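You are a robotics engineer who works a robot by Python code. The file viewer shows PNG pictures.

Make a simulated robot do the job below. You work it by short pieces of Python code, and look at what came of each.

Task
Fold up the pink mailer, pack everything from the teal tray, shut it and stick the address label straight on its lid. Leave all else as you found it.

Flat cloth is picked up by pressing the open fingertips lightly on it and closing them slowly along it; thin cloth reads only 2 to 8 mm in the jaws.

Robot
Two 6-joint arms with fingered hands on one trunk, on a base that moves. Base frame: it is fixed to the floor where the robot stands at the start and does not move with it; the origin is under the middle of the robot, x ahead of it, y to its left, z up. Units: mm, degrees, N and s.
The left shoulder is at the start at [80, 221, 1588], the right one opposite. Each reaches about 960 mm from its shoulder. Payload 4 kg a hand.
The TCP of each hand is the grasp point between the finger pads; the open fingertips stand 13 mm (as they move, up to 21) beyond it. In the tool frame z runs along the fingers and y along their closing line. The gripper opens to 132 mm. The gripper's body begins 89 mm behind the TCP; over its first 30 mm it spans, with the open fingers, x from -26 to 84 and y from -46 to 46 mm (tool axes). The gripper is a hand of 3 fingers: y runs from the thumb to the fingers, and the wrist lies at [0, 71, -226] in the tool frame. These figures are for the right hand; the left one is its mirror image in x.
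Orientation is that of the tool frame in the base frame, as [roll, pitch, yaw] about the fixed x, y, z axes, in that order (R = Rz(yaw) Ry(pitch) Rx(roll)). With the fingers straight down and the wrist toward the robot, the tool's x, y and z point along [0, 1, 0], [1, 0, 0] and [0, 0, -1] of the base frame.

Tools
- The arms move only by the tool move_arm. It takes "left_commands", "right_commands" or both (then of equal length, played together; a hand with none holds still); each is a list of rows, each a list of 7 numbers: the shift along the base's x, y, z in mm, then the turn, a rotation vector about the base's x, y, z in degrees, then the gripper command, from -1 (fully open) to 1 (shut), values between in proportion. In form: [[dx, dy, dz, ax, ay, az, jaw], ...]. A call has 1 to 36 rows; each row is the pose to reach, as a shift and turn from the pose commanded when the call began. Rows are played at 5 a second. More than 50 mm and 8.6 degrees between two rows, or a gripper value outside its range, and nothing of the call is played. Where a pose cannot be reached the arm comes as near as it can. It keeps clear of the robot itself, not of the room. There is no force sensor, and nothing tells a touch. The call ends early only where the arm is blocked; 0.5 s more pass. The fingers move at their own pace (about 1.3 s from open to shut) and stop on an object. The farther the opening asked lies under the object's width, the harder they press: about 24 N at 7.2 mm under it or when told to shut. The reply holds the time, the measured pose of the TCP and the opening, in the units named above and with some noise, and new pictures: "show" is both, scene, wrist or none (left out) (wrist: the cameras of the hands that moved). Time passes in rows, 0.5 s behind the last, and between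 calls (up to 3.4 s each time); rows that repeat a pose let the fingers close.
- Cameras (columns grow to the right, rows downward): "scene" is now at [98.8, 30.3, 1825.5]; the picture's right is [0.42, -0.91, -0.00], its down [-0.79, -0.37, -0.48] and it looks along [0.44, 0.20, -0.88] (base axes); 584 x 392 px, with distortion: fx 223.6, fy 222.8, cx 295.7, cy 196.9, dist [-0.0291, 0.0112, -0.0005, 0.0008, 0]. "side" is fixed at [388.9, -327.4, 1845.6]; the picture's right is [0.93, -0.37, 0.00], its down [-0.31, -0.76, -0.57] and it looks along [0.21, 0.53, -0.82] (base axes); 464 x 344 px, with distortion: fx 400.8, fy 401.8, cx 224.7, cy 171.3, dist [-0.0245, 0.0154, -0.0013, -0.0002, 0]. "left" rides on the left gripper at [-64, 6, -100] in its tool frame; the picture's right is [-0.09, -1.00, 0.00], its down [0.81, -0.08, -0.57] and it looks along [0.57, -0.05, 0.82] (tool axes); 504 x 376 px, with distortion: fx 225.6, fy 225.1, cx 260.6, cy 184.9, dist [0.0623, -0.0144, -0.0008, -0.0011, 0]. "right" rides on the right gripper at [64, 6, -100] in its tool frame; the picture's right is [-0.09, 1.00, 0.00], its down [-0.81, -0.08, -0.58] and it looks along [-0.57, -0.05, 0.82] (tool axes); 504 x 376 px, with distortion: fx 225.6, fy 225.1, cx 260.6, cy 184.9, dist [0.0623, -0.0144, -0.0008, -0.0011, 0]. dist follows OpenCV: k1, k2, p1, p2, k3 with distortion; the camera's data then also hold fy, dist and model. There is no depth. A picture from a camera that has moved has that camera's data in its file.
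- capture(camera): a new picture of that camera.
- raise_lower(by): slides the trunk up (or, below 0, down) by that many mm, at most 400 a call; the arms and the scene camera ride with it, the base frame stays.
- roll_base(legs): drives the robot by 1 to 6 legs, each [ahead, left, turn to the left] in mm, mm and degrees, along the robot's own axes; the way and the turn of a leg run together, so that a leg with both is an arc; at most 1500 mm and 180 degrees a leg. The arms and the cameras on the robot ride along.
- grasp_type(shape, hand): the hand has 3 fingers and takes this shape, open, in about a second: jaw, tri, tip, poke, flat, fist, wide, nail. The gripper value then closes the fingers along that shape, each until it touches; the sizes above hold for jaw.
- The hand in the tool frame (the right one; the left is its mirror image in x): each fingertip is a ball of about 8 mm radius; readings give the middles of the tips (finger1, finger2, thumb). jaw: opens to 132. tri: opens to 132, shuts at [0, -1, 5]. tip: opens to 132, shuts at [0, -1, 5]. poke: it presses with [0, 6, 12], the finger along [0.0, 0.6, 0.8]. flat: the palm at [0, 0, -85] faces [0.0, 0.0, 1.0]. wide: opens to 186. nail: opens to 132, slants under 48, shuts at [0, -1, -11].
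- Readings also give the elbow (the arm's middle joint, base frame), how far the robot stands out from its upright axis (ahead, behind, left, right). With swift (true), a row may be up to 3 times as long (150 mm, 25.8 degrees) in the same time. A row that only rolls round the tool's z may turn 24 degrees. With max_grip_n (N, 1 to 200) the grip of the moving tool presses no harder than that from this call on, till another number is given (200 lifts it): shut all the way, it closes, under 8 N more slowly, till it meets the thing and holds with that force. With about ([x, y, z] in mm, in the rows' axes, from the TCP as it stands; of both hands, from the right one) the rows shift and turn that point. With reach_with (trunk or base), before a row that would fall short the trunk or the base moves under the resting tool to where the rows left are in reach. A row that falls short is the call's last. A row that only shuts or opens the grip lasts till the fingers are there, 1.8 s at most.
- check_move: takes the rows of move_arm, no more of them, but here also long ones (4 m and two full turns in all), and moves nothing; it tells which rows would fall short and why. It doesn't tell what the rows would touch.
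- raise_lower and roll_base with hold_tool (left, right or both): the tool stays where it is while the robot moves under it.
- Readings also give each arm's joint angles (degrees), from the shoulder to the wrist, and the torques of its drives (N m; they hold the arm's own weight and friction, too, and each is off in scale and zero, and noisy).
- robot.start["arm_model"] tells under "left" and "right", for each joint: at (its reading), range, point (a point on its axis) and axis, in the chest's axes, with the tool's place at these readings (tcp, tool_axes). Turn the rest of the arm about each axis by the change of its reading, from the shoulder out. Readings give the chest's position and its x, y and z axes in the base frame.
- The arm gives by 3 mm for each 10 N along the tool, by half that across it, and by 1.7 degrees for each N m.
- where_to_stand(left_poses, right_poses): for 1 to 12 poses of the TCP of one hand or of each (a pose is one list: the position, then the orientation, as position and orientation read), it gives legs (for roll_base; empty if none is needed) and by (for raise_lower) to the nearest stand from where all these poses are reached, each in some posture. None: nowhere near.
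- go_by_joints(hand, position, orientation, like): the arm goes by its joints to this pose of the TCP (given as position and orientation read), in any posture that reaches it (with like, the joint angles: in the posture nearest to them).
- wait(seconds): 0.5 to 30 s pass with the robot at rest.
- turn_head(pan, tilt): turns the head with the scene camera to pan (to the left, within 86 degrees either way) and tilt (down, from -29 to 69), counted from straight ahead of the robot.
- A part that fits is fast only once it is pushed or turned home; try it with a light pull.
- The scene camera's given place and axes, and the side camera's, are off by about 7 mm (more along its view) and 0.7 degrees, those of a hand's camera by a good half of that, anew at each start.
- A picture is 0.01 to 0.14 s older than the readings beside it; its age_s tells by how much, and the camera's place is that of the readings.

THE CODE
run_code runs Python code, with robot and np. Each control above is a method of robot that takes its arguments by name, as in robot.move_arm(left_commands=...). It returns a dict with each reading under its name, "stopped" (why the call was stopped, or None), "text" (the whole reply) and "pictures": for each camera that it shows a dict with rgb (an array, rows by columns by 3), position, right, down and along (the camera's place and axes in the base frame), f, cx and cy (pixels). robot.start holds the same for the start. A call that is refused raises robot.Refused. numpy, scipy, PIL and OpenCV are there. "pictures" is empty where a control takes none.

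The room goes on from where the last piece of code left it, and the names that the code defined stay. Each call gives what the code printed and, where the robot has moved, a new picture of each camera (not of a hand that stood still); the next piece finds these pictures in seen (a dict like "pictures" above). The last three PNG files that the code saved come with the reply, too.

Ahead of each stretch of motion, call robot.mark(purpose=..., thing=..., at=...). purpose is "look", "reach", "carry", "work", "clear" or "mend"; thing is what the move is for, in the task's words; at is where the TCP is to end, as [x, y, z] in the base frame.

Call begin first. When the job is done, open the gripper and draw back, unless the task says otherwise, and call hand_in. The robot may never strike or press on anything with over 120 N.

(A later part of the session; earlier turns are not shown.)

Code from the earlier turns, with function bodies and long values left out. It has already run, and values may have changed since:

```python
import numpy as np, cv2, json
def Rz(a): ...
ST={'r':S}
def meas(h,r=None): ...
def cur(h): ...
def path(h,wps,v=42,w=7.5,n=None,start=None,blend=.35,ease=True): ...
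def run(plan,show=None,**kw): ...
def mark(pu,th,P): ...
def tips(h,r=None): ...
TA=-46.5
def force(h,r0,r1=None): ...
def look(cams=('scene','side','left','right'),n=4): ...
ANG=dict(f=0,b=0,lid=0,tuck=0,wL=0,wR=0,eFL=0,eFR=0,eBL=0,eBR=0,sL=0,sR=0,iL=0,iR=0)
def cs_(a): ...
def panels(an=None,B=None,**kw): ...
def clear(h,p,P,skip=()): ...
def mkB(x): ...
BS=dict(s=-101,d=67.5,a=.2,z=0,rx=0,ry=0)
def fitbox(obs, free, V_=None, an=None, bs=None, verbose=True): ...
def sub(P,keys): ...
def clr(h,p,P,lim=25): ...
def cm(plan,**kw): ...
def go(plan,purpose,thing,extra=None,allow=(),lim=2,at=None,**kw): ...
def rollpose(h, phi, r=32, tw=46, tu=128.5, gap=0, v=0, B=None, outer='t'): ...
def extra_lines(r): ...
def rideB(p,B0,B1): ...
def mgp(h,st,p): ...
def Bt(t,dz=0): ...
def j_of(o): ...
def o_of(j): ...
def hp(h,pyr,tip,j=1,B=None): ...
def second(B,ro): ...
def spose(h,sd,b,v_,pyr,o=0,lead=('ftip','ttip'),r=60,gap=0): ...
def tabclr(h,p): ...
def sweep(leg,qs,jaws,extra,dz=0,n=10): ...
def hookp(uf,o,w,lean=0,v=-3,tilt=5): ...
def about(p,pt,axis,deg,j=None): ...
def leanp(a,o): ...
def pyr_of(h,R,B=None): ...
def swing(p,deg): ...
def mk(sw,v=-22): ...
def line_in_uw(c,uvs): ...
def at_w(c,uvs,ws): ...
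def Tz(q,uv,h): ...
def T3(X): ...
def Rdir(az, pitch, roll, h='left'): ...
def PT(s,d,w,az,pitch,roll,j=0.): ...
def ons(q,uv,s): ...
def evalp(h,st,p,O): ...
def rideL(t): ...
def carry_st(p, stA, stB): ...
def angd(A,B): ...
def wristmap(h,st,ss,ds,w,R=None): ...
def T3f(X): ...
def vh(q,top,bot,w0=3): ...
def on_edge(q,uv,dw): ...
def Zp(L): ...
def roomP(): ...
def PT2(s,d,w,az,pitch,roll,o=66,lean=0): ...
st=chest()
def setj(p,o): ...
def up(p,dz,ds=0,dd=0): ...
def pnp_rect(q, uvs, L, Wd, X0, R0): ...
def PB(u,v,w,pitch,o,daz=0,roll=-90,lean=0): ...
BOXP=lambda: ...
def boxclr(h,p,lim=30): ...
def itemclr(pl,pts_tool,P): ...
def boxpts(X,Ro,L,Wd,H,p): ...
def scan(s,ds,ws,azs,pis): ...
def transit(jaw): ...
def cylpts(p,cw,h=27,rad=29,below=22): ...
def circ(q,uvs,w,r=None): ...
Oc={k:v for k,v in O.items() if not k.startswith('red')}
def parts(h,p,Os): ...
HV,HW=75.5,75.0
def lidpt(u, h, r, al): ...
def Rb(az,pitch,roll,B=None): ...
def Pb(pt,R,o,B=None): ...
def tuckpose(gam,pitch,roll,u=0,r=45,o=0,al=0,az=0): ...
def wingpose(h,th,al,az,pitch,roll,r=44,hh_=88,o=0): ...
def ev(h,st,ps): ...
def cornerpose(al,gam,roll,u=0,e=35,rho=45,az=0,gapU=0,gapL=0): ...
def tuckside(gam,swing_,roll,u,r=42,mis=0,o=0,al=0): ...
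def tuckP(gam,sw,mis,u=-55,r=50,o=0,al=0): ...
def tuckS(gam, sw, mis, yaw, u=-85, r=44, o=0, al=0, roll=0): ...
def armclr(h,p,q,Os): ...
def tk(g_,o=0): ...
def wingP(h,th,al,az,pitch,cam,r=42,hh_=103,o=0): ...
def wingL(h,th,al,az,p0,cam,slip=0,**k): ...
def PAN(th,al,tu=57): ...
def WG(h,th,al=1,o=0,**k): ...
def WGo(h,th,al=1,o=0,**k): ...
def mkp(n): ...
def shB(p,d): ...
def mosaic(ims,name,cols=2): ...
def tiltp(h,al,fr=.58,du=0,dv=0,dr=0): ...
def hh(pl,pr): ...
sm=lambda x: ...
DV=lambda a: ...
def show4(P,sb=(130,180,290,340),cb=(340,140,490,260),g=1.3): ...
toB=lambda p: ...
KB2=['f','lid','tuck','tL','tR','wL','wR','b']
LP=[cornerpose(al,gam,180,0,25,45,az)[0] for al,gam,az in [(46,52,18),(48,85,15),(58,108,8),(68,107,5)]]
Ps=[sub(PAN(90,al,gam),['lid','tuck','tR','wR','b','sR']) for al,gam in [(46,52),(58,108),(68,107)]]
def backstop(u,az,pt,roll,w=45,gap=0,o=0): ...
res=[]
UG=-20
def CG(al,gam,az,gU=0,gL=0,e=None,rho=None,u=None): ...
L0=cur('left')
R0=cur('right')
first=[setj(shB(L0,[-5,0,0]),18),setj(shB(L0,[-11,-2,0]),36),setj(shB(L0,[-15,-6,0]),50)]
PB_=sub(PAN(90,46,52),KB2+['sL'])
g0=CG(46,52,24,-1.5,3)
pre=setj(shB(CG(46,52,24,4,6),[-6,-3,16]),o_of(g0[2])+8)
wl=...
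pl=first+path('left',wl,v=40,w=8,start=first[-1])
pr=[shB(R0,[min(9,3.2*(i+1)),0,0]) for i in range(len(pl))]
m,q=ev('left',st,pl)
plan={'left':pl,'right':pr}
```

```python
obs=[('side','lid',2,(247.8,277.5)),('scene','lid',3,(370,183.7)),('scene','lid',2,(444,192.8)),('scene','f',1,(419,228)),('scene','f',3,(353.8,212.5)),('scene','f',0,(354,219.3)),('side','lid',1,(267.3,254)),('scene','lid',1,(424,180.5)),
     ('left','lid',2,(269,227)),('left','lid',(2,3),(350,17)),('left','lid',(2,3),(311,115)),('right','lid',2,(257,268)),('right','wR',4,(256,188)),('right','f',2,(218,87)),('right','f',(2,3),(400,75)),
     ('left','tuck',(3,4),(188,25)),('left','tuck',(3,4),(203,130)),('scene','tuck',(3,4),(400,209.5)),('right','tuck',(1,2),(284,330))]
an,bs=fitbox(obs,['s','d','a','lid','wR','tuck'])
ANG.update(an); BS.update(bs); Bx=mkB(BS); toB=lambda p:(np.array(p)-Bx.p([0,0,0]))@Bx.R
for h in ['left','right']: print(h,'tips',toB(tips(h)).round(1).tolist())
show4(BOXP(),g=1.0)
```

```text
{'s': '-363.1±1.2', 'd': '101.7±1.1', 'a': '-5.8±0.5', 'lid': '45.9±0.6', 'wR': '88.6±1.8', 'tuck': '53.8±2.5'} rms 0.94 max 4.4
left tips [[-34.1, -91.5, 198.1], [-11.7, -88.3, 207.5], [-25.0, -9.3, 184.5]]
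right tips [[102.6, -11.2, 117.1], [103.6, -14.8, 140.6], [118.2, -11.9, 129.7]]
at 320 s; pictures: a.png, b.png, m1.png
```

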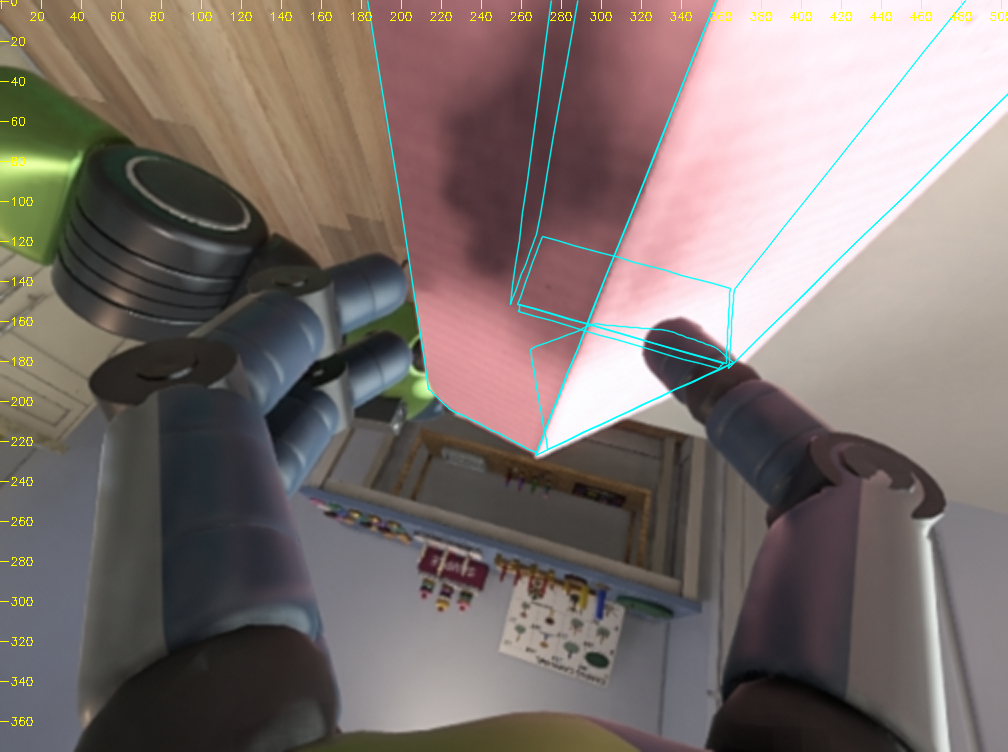

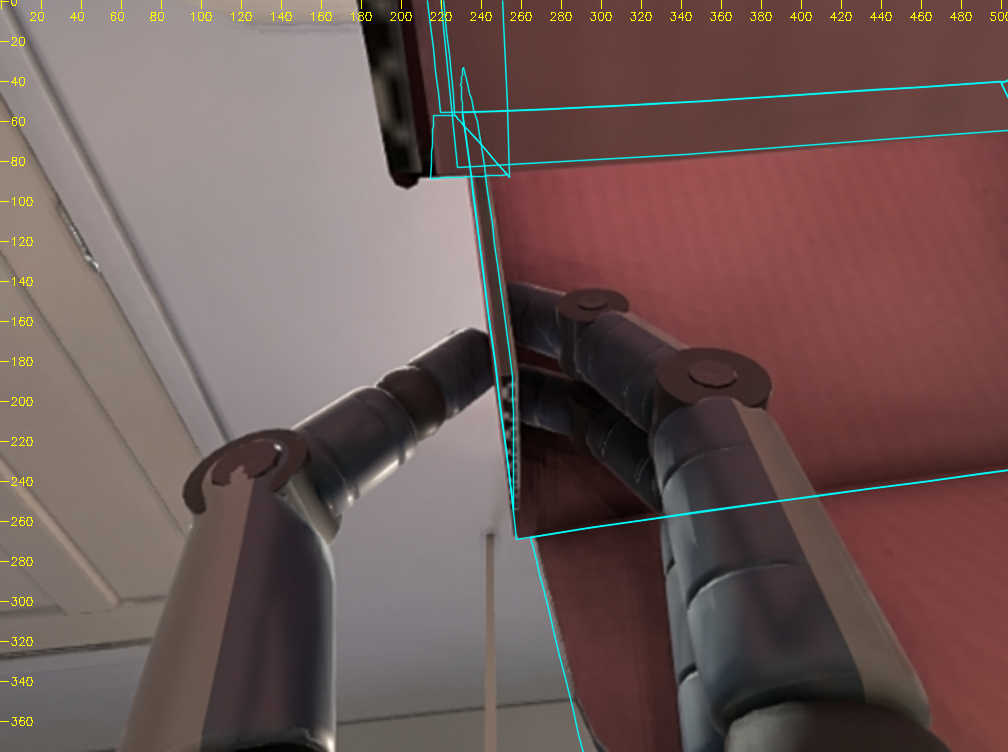

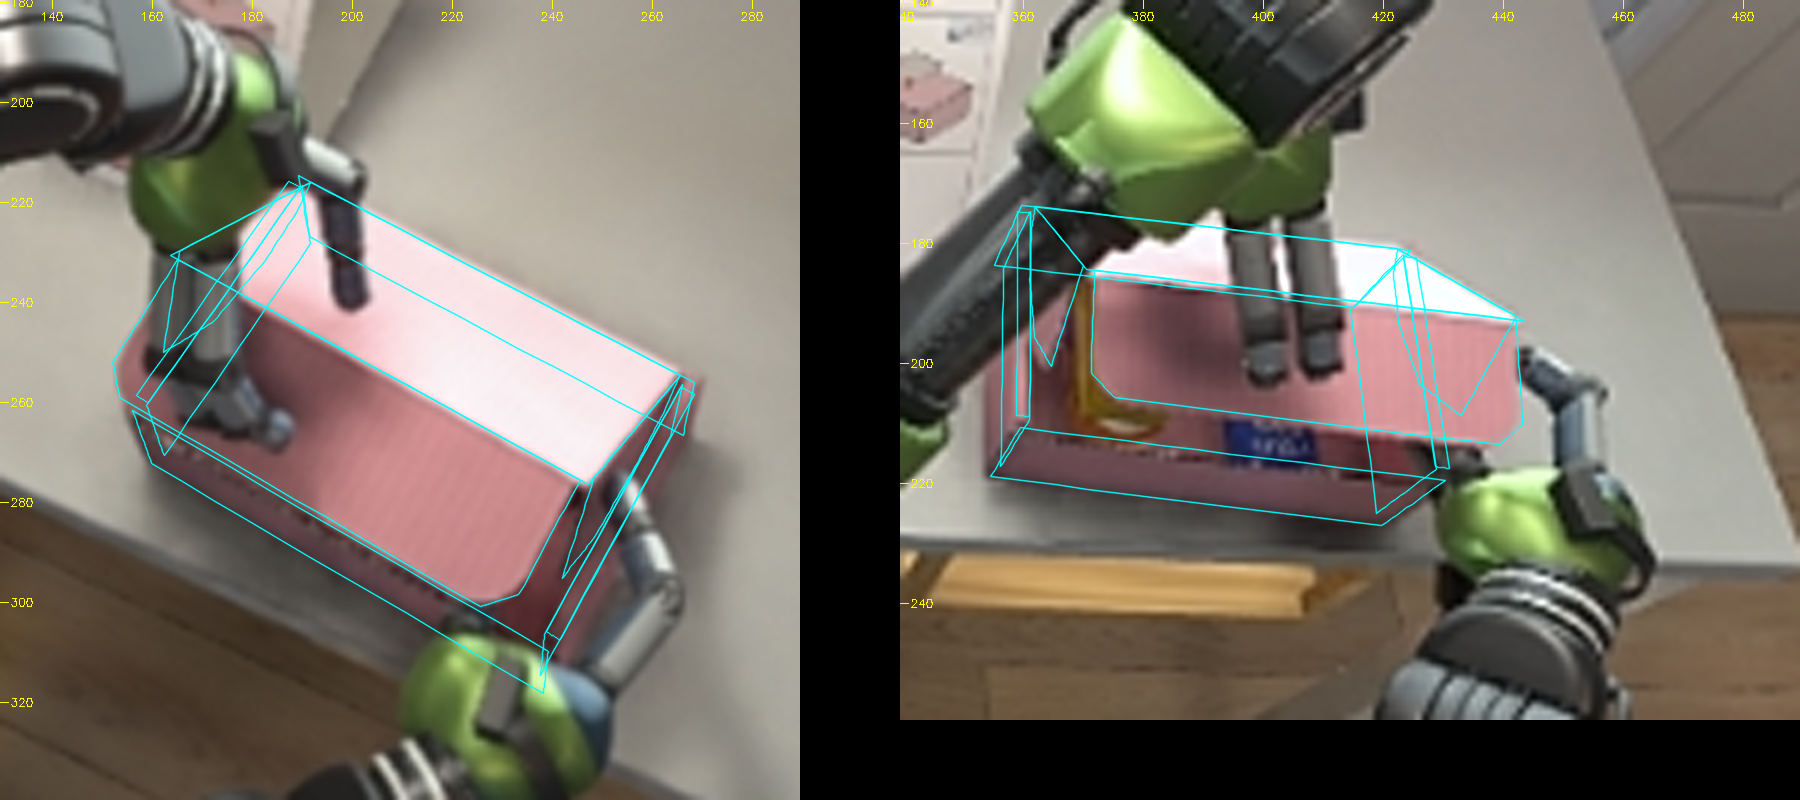

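```python
ERR=np.array([2,-0.5,0.5])   # cancels the left arm's steady offset (table frame)
def CG(al,gam,az,gU=0,gL=0,e=None,rho=None,u=None):
    t=np.clip((gam-53)/57,0,1)
    p=cornerpose(al,gam,180,UG if u is None else u,30-7*t if e is None else e,48-5*t if rho is None else rho,az,gU,gL)[0]
    return (p[0]+Rz(TA)@ERR,p[1],p[2])
g0=CG(47,53.5,24,-2.5,4)
pl=path('left',[g0],v=8,w=8,n=4)
R0=cur('right')
f1=[setj(shB(R0,[1,0,0]),20),setj(shB(R0,[2,-1,0]),38),setj(shB(R0,[2,-6,0]),50)]
pr=f1+path('right',[setj(shB(R0,[8,-66,-6]),54),Pb([178,-128,118],Rb(22,16,-90),60)],v=36,w=8,start=f1[-1])
PB_=sub(PAN(90,47,53.5),KB2+['sL','sR'])
m,q=ev('right',st,pr)
for i,p in enumerate(pr): print(i,toB(p[0]).round(0),round(o_of(p[2])),m[i],q[i].tolist(),clr('right',p,PB_,14),evalp('right',st,p,Oc)[1:],hh(g0,p)[0])
print(ev('left',st,pl),clr('left',g0,PB_,14))
print(cm({'left':pl}).split('\n')[0]); print(cm({'right':pr}).split('\n')[0])
```

```text
0 [108. -13. 127.] 20 36 [11, -15, 110, -31, -7, -65] {'lid': 3, 'tuck': 10, 'wR': 6} (246, 'card/flink') 73
1 [109. -14. 127.] 38 36 [12, -15, 110, -29, -7, -67] {'lid': 5, 'tuck': 9} (243, 'card/flink') 72
2 [109. -19. 127.] 50 36 [12, -16, 111, -26, -7, -70] {'lid': 10, 'tuck': 10} (241, 'card/ftip') 71
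3 [111. -36. 125.] 51 34 [14, -18, 112, -9, -5, -86] {'tuck': 13} (248, 'card/ftip') 73
4 [114. -66. 122.] 53 -99 [19, -21, 114, 42, -6, -137] {} (0, '') 79
5 [130. -91. 121.] 55 -99 [28, -22, 116, 63, -17, -159] {} (0, '') 98
6 [ 154. -111.  120.] 58 -99 [37, -19, 117, 62, -33, -161] {} (0, '') 123
7 [ 172. -126.  120.] 59 -99 [43, -16, 117, 61, -44, -161] {} (0, '') 143
8 [ 180. -132.  119.] 60 10 [45, -14, 116, 61, -48, -161] {} (354, 'card/ftip') 153
([14, 15, 16, 16], array([[ -34,   27,  106,  -10, -101, -122],
       [ -34,   27,  105,   -9, -100, -122],
       [ -34,   27,  104,   -8,  -99, -122],
       [ -33,   27,  104,   -8,  -98, -122]])) {'lid': -2, 'tuck': 1}
every row is in reach
every row is in reach
at 320 s; pictures: scene, side
```

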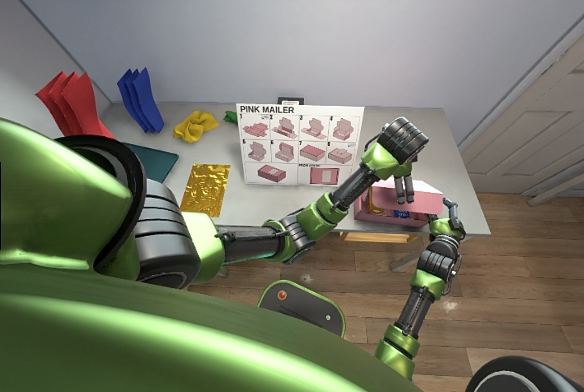

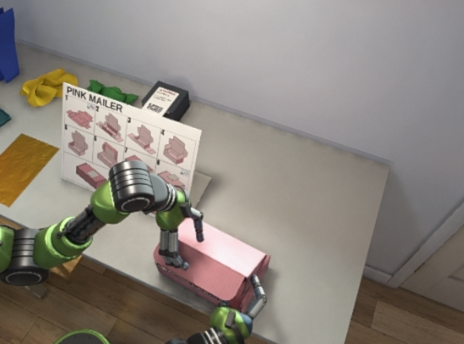

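```python
for W1,W2 in [((116,-64,120,6,15,-90),(195,-100,112,8,28,-78)),((116,-64,120,2,15,-88),(195,-100,112,2,28,-75)),((116,-64,122,0,12,-88),(195,-100,118,0,25,-70))]:
    pr=f1+path('right',[Pb(list(W1[:3]),Rb(*W1[3:]),54),Pb(list(W2[:3]),Rb(*W2[3:]),60)],v=34,w=8,start=f1[-1])
    m,q=ev('right',st,pr); print(W1,W2)
    for i,p in enumerate(pr):
        if i>1: print(i,toB(p[0]).round(0),round(o_of(p[2])),m[i],q[i].tolist(),clr('right',p,PB_,14),evalp('right',st,p,Oc)[1:],hh(g0,p)[0])
```

```text
(116, -64, 120, 6, 15, -90) (195, -100, 112, 8, 28, -78)
2 [109. -19. 127.] 50 36 [12, -16, 111, -26, -7, -70] {'lid': 10, 'tuck': 10} (241, 'card/ftip') 71
3 [111. -35. 125.] 51 32 [13, -18, 115, -15, -11, -81] {'tuck': 9} (248, 'card/ftip') 70
4 [118. -62. 122.] 54 26 [16, -20, 120, -8, -21, -91] {'tuck': 10} (265, 'card/ftip') 76
5 [140. -80. 119.] 56 -99 [21, -19, 123, 2, -30, -102] {'tuck': 12} (0, '') 98
6 [167. -91. 117.] 58 -99 [26, -17, 124, 8, -40, -108] {} (0, '') 123
7 [ 186. -100.  115.] 59 22 [30, -14, 124, 10, -47, -111] {} (336, 'card/ftip') 143
8 [ 196. -104.  114.] 60 23 [31, -12, 124, 11, -51, -112] {} (345, 'card/ftip') 153
(116, -64, 120, 2, 15, -88) (195, -100, 112, 2, 28, -75)
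2 [109. -19. 127.] 50 36 [12, -16, 111, -26, -7, -70] {'lid': 10, 'tuck': 10} (241, 'card/ftip') 71
3 [111. -33. 125.] 51 32 [12, -18, 114, -25, -12, -71] {'tuck': 8} (247, 'card/ftip') 69
4 [116. -58. 122.] 53 26 [12, -21, 120, -25, -22, -72] {'tuck': 8} (260, 'card/ftip') 72
5 [136. -77. 120.] 55 22 [16, -21, 124, -15, -31, -83] {'tuck': 9} (284, 'card/ftip') 90
6 [164. -90. 117.] 58 -99 [22, -18, 125, -6, -41, -92] {} (0, '') 118
7 [ 185. -100.  115.] 59 21 [26, -15, 126, -2, -49, -96] {} (333, 'card/ftip') 140
8 [ 195. -104.  114.] 60 21 [27, -14, 126, -1, -52, -98] {} (343, 'card/ftip') 150
(116, -64, 122, 0, 12, -88) (195, -100, 118, 0, 25, -70)
2 [109. -19. 127.] 50 36 [12, -16, 111, -26, -7, -70] {'lid': 10, 'tuck': 10} (241, 'card/ftip') 71
3 [111. -35. 126.] 51 32 [12, -18, 114, -32, -12, -63] {'tuck': 9} (248, 'card/ftip') 69
4 [117. -61. 124.] 53 26 [11, -22, 120, -34, -22, -62] {'tuck': 9} (263, 'card/ftip') 72
5 [138. -79. 122.] 56 23 [15, -21, 124, -21, -31, -74] {'tuck': 6} (287, 'card/ftip') 91
6 [165. -91. 121.] 58 -99 [21, -19, 126, -9, -41, -84] {} (0, '') 118
7 [ 186. -100.  120.] 59 20 [25, -16, 126, -4, -49, -88] {} (335, 'card/ftip') 140
8 [ 195. -105.  120.] 60 20 [27, -15, 126, -2, -53, -90] {} (344, 'card/ftip') 149
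at 320 s; pictures: none, as the robot has not moved
```

```python
pr=f1+path('right',[Pb([118,-61,120],Rb(1,14,-88),54),Pb([200,-88,112],Rb(2,27,-76),60)],v=34,w=8,start=f1[-1])
m,q=ev('right',st,pr); print(m,[clr('right',p,PB_,14) for p in pr])
assert 'every row is in reach' in cm({'right':pr})
r0=ST['r']; mark('reach','pink mailer lid',pl[-1][0]); r=run({'left':pl})
print('L tips',toB(tips('left')).round(1).tolist(),force('left',r0)[0].round(1))
tl=toB(tips('left'))[2]; co,si=cs_(47); hh_=-(tl[1]-HV)*si+(tl[2]-HW)*co; rr=-(tl[1]-HV)*co-(tl[2]-HW)*si; print('thumb h,r',hh_,rr)
assert -11<rr<-4
mark('clear','pink mailer lid',pr[-1][0]); r=run({'right':pr})
V=look(); show4(BOXP(),g=1.0)
```

```text
[36, 36, 36, 32, 27, 23, 22, 23, 23] [{'lid': 3, 'tuck': 10, 'wR': 6}, {'lid': 5, 'tuck': 9}, {'lid': 10, 'tuck': 10}, {'tuck': 8}, {'tuck': 8}, {'tuck': 8, 'wR': 9}, {}, {}, {}]
left T [-389.7   59.5  996. ] err [-1.8  1.3  0. ] rot 0.5 open 62.7 q [ -34.   26.  105.   -9.  -99. -122.]
L tips [[-30.0, -86.1, 177.0], [-8.7, -82.1, 186.0], [-20.6, -6.6, 162.3]] [-0.7 -3.  -1.4]
thumb h,r 119.64140271850407 -7.845857886002925
right T [-174.    -9.5  933.3] err [ 0.2  1.2 -0.8] rot 0.3 open 59.9 q [ 27. -13. 124.  -0. -50. -98.]
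at 324 s; pictures: scene, right, left, side, a.png, b.png, m1.png
```

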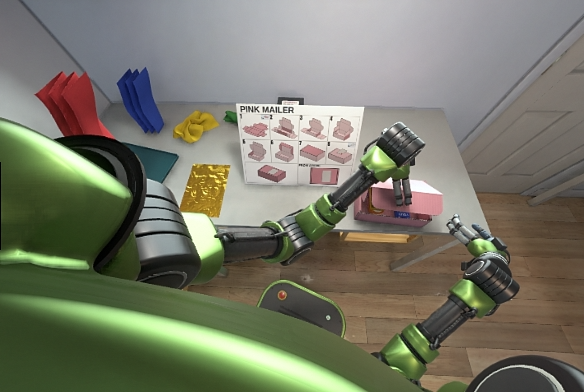

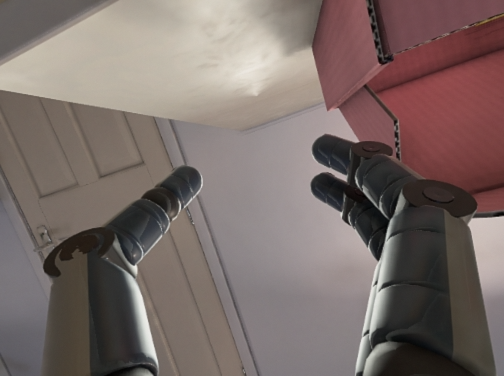

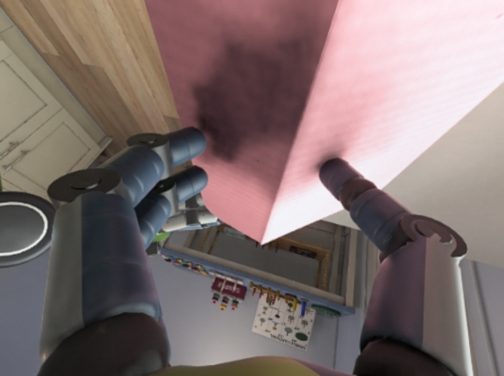

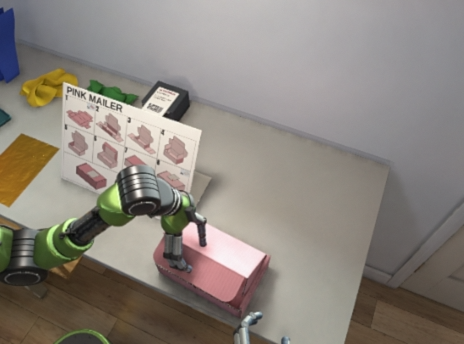

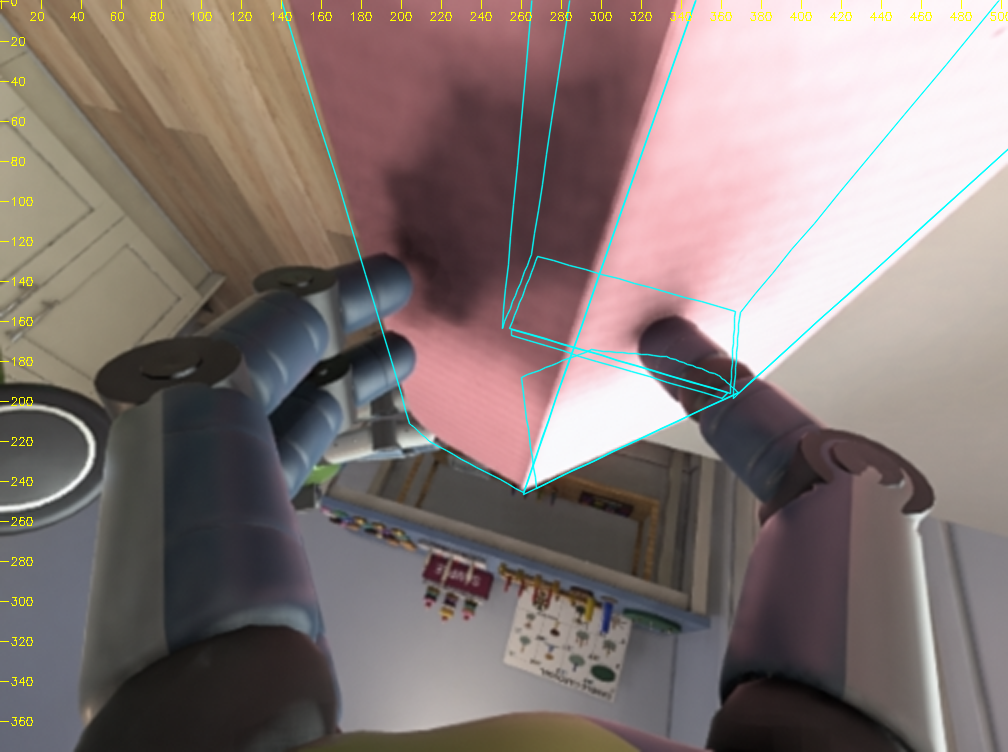

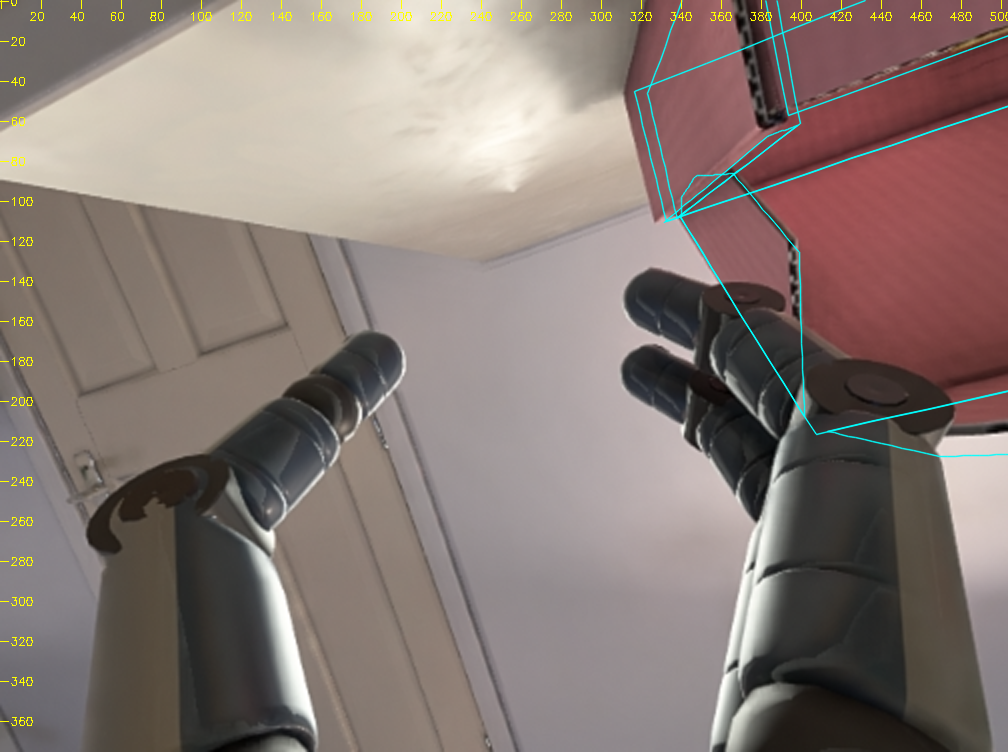

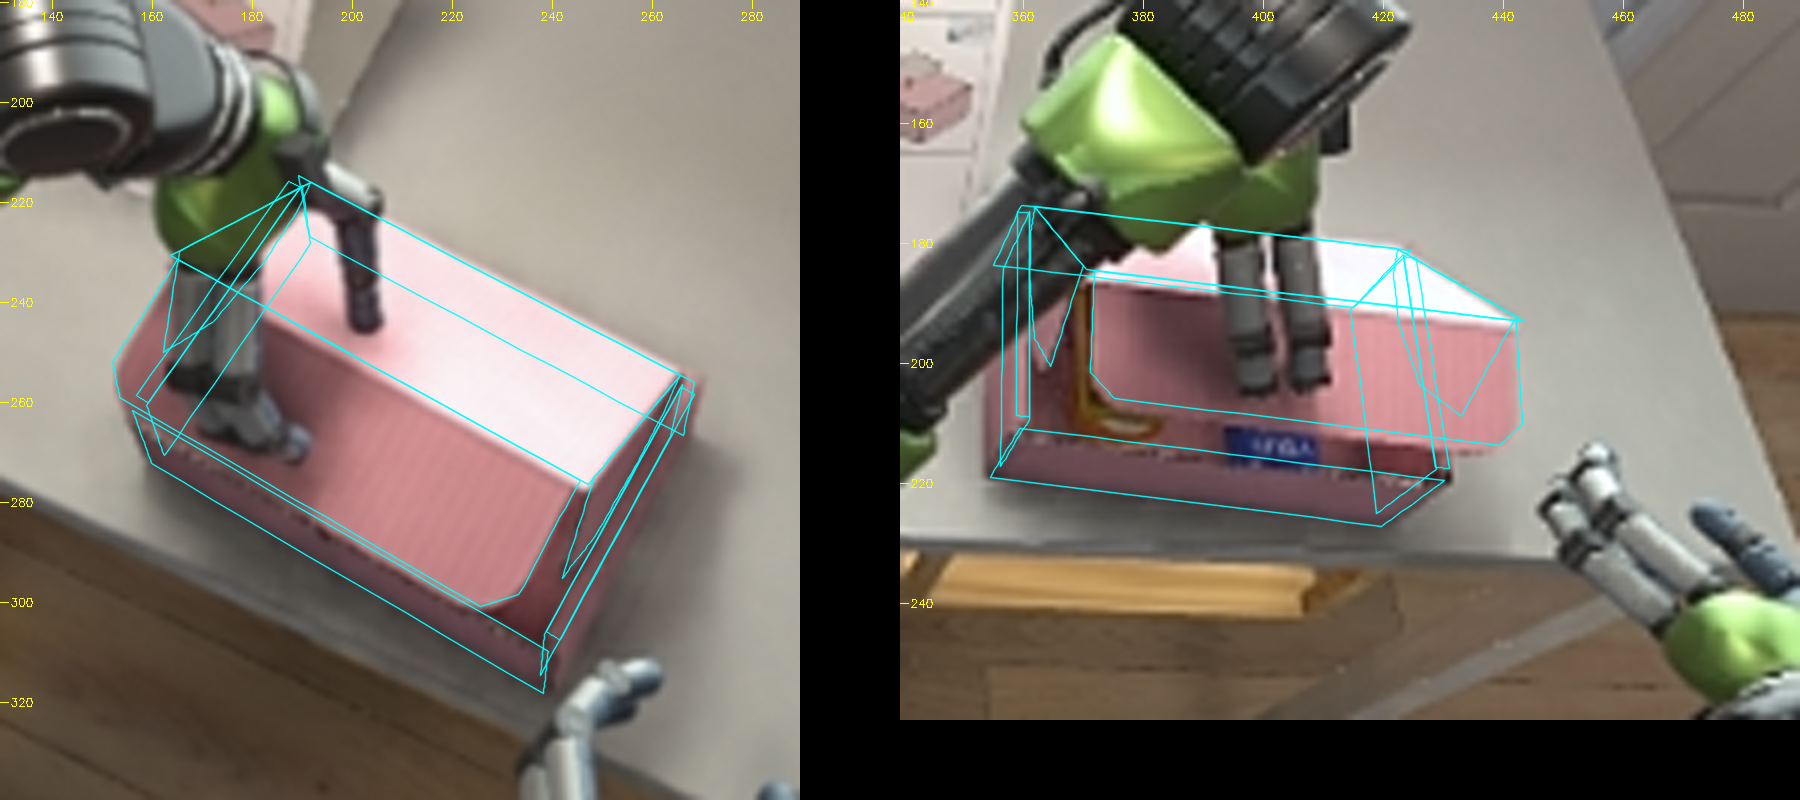

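```python
seq=[(47.5,57,23,3),(48.2,64,22,2.5),(49,71,21,2),(50,78,19,1.5),(51,85,17,1),(52.2,91,15,.5),(53.4,97,13,0),(54.6,102,11,-.5),(55.8,106,9,-1),(56.8,109,8,-1.3),(57.3,110,8,-1.5)]
pl=[CG(a,g,az,-2.7,gl) for a,g,az,gl in seq]
m,q=ev('left',st,pl); print(m,[round(o_of(p[2])) for p in pl])
print([clr('left',p,sub(PAN(90,s_[0],s_[1]),['f','tL','wL']),25) for p,s_ in zip(pl,seq)][-1])
r0=ST['r']; r=go({'left':pl},'work','pink mailer tuck flap')
print('L tips',toB(tips('left')).round(1).tolist(),force('left',r0)[0].round(1))
ANG.update(lid=56.3,tuck=110,wR=90)
V=look(); show4(BOXP(),g=1.0)
```

```text
[18, 21, 24, 27, 31, 34, 36, 38, 39, 40, 41] [61, 58, 55, 52, 48, 46, 43, 40, 38, 36, 36]
{}
left 11 rows, margin [50. 79. 38. 93. 18. 47.] end [ -57.   13.  101.  -71.  -74. -112.] | 
   hand-hand 59@10
left T [-388.2   51.3  954.8] err [-2.5 -0.4 -1.4] rot 0.1 open 34.9 q [ -58.   13.  101.  -71.  -74. -112.]
L tips [[-31.5, -69.6, 111.8], [-7.5, -67.3, 117.7], [-19.7, -31.2, 148.5]] [-5.6 -0.9 -0.6]
at 327 s; pictures: scene, left, side, a.png, b.png, m1.png
```

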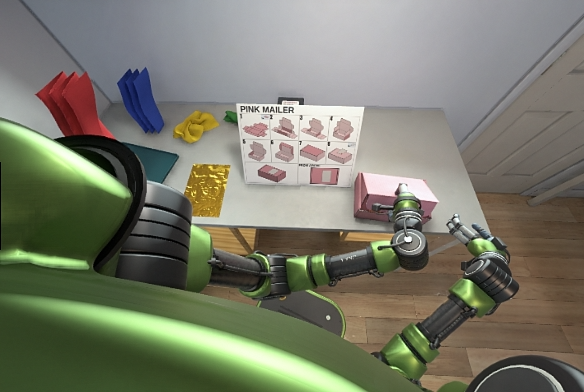

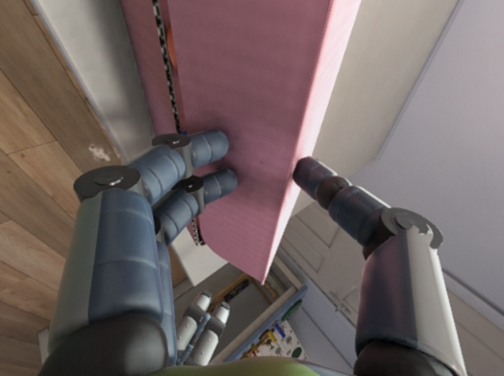

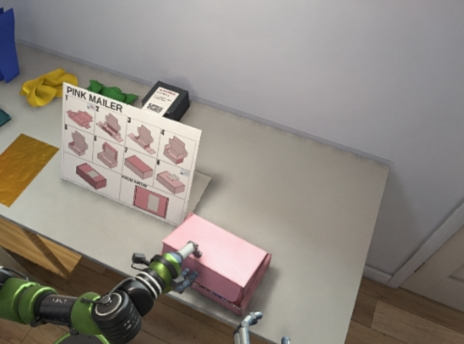

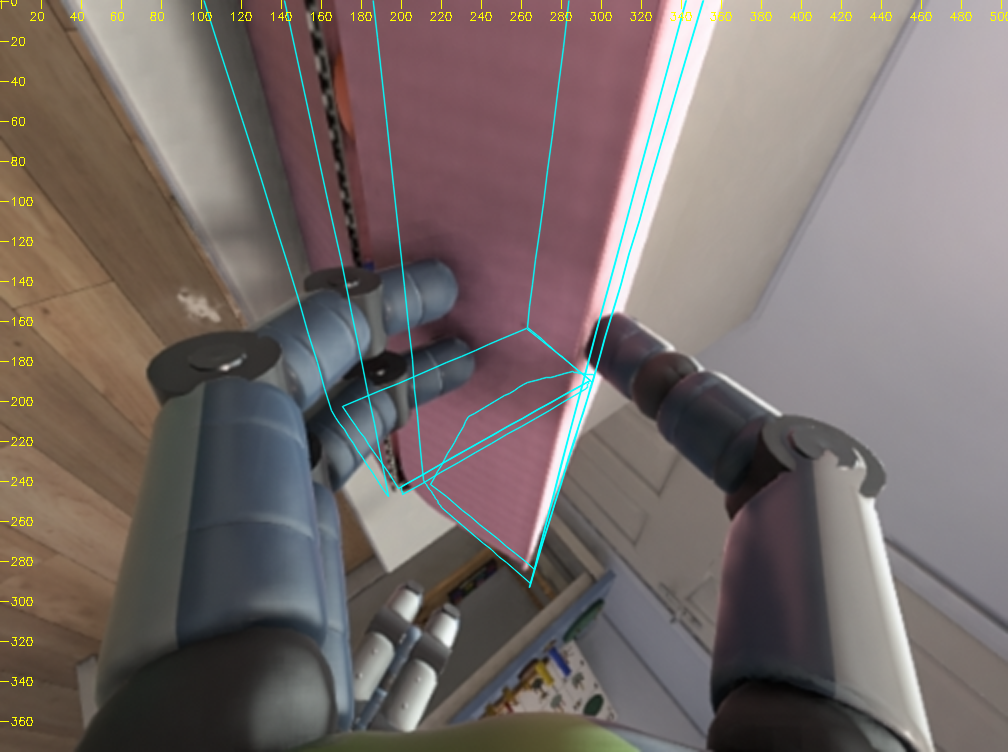

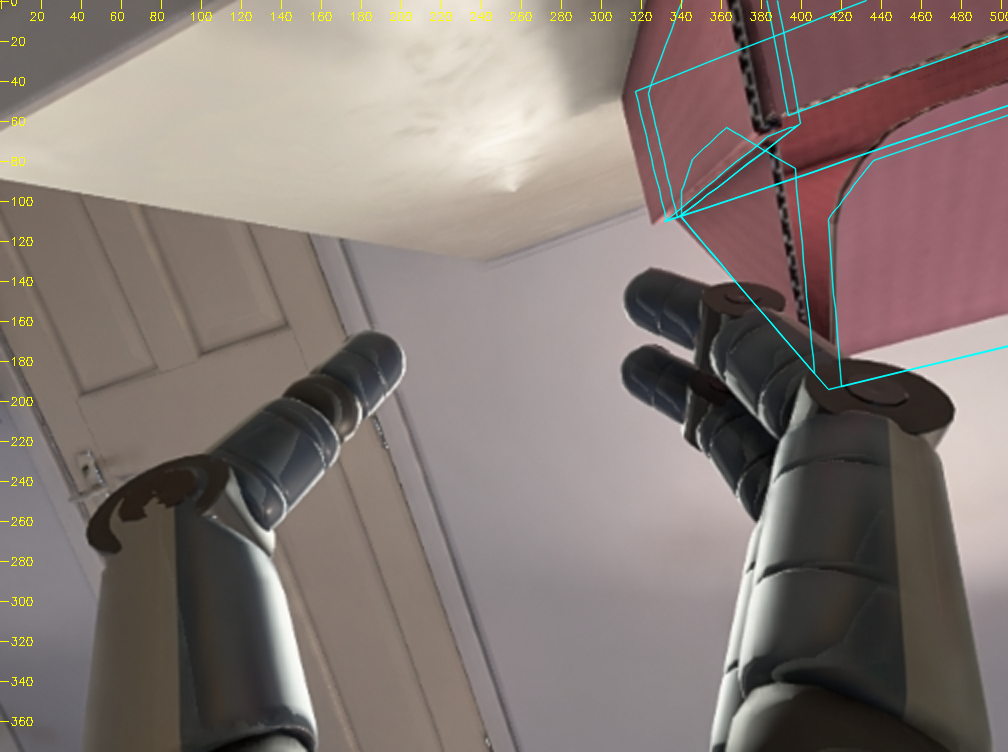

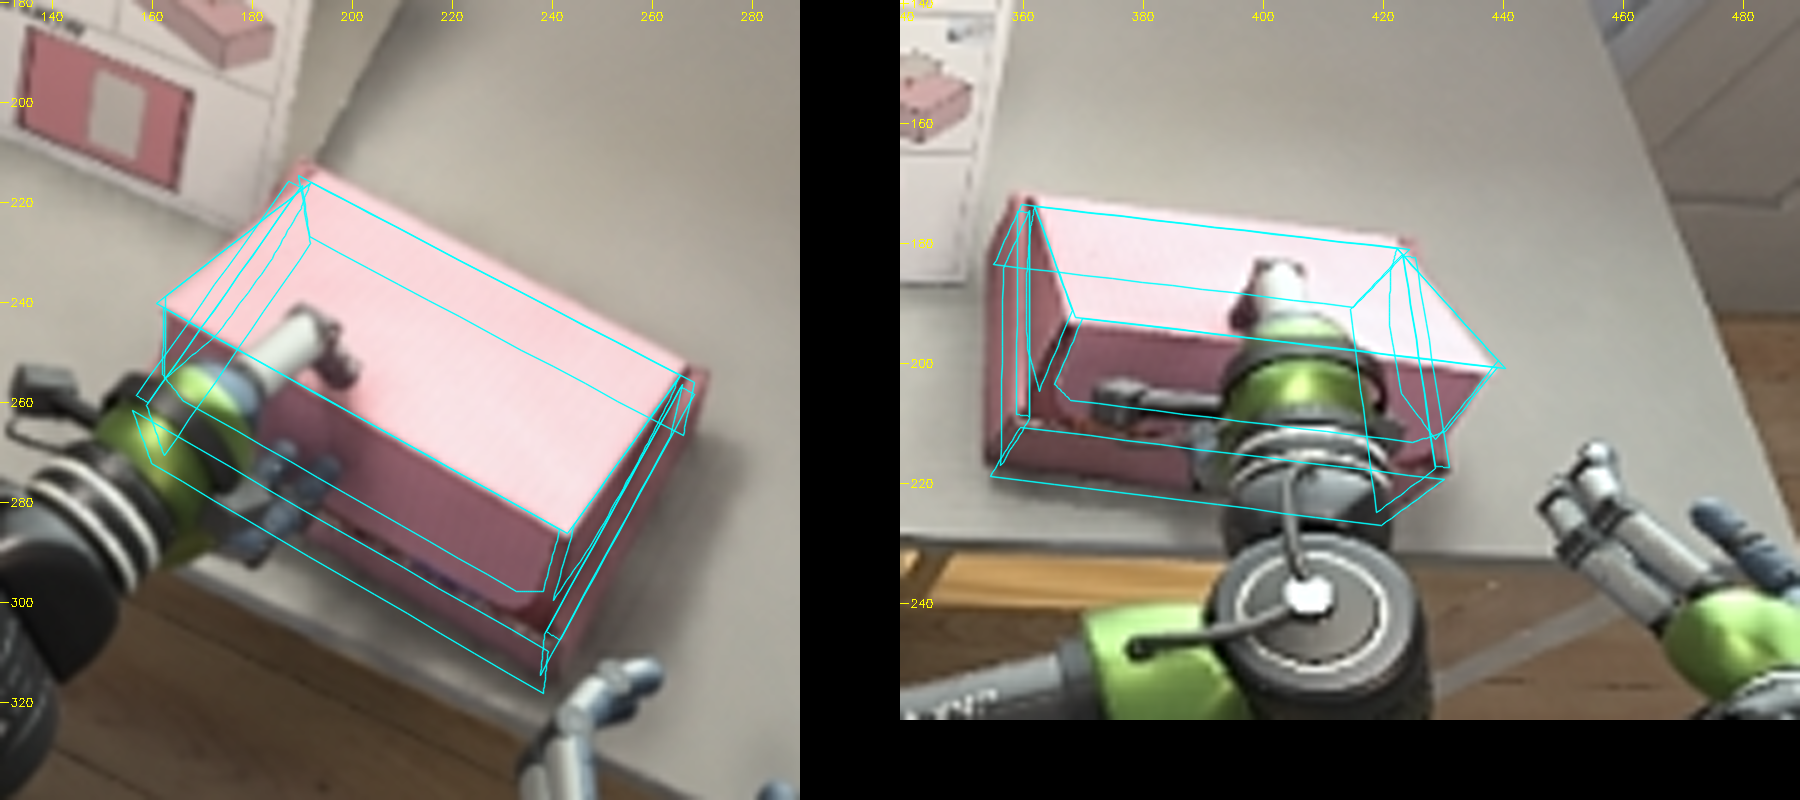

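```python
obs=[('side','lid',2,(243.5,286.3)),('side','lid',3,(161,240.5)),('scene','lid',3,(367.5,193.2)),('scene','lid',2,(438.5,201.3)),('scene','f',3,(353.8,210)),('scene','f',0,(354,217)),('side','lid',1,(268,252.5)),('scene','lid',1,(424,179.7)),('scene','lid',0,(361,172.3)),
     ('left','lid',2,(262,284)),('left','lid',(2,3),(331,5)),('left','lid',(2,3),(303,130)),('left','f',(2,3),(157,10)),('left','f',(2,3),(175,110)),('left','f',2,(201,243)),('left','f',(0,1),(124,10)),('left','f',(0,1),(148,110)),
     ('left','tuck',(3,4),(167,10)),('left','tuck',(3,4),(184,120)),('right','tuck',(3,4),(480,49)),('right','lid',(2,3),(480,164)),('right','f',(2,3),(450,36)),('right','wR',4,(385,70)),('right','tuck',(1,2),(416,150))]
an,bs=fitbox(obs,['s','d','a','lid','tuck'])
ANG.update(an); BS.update(bs); Bx=mkB(BS); toB=lambda p:(np.array(p)-Bx.p([0,0,0]))@Bx.R
def lidco(p,al):
    co,si=cs_(al); return np.array([-(p[1]-HV)*si+(p[2]-HW)*co,-(p[1]-HV)*co-(p[2]-HW)*si])
def tuckco(p,al,gam):
    x=lidco(p,al)-[149,0]; co,si=cs_(gam); return np.array([x[0]*co+x[1]*si,x[0]*si-x[1]*co])
T_=toB(tips('left')); print(T_.round(1).tolist(),'thumb',lidco(T_[2],ANG['lid']+1),'f',[tuckco(t,ANG['lid']+1,ANG['tuck']) for t in T_[:2]])
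print('tuck tip',toB(panels()['tuck'][3]),'radius',np.linalg.norm(toB(panels()['tuck'][3])[1:]-[HV,HW]))
show4(BOXP(),g=1.2)
```

```text
{'s': '-362.8±1.2', 'd': '109.6±1.0', 'a': '-5.8±0.5', 'lid': '59.9±0.5', 'tuck': '97.6±2.0'} rms 0.96 max 4.2
[[-31.0, -77.5, 111.8], [-7.0, -75.2, 117.7], [-19.2, -39.1, 148.5]] thumb [135.9  -8.3] f [array([41.6,  8.1]), array([35.3,  8.2])]
tuck tip [ 94.  -79.   84.7] radius 154.85485778547528
at 327 s; pictures: a.png, b.png, m1.png
```

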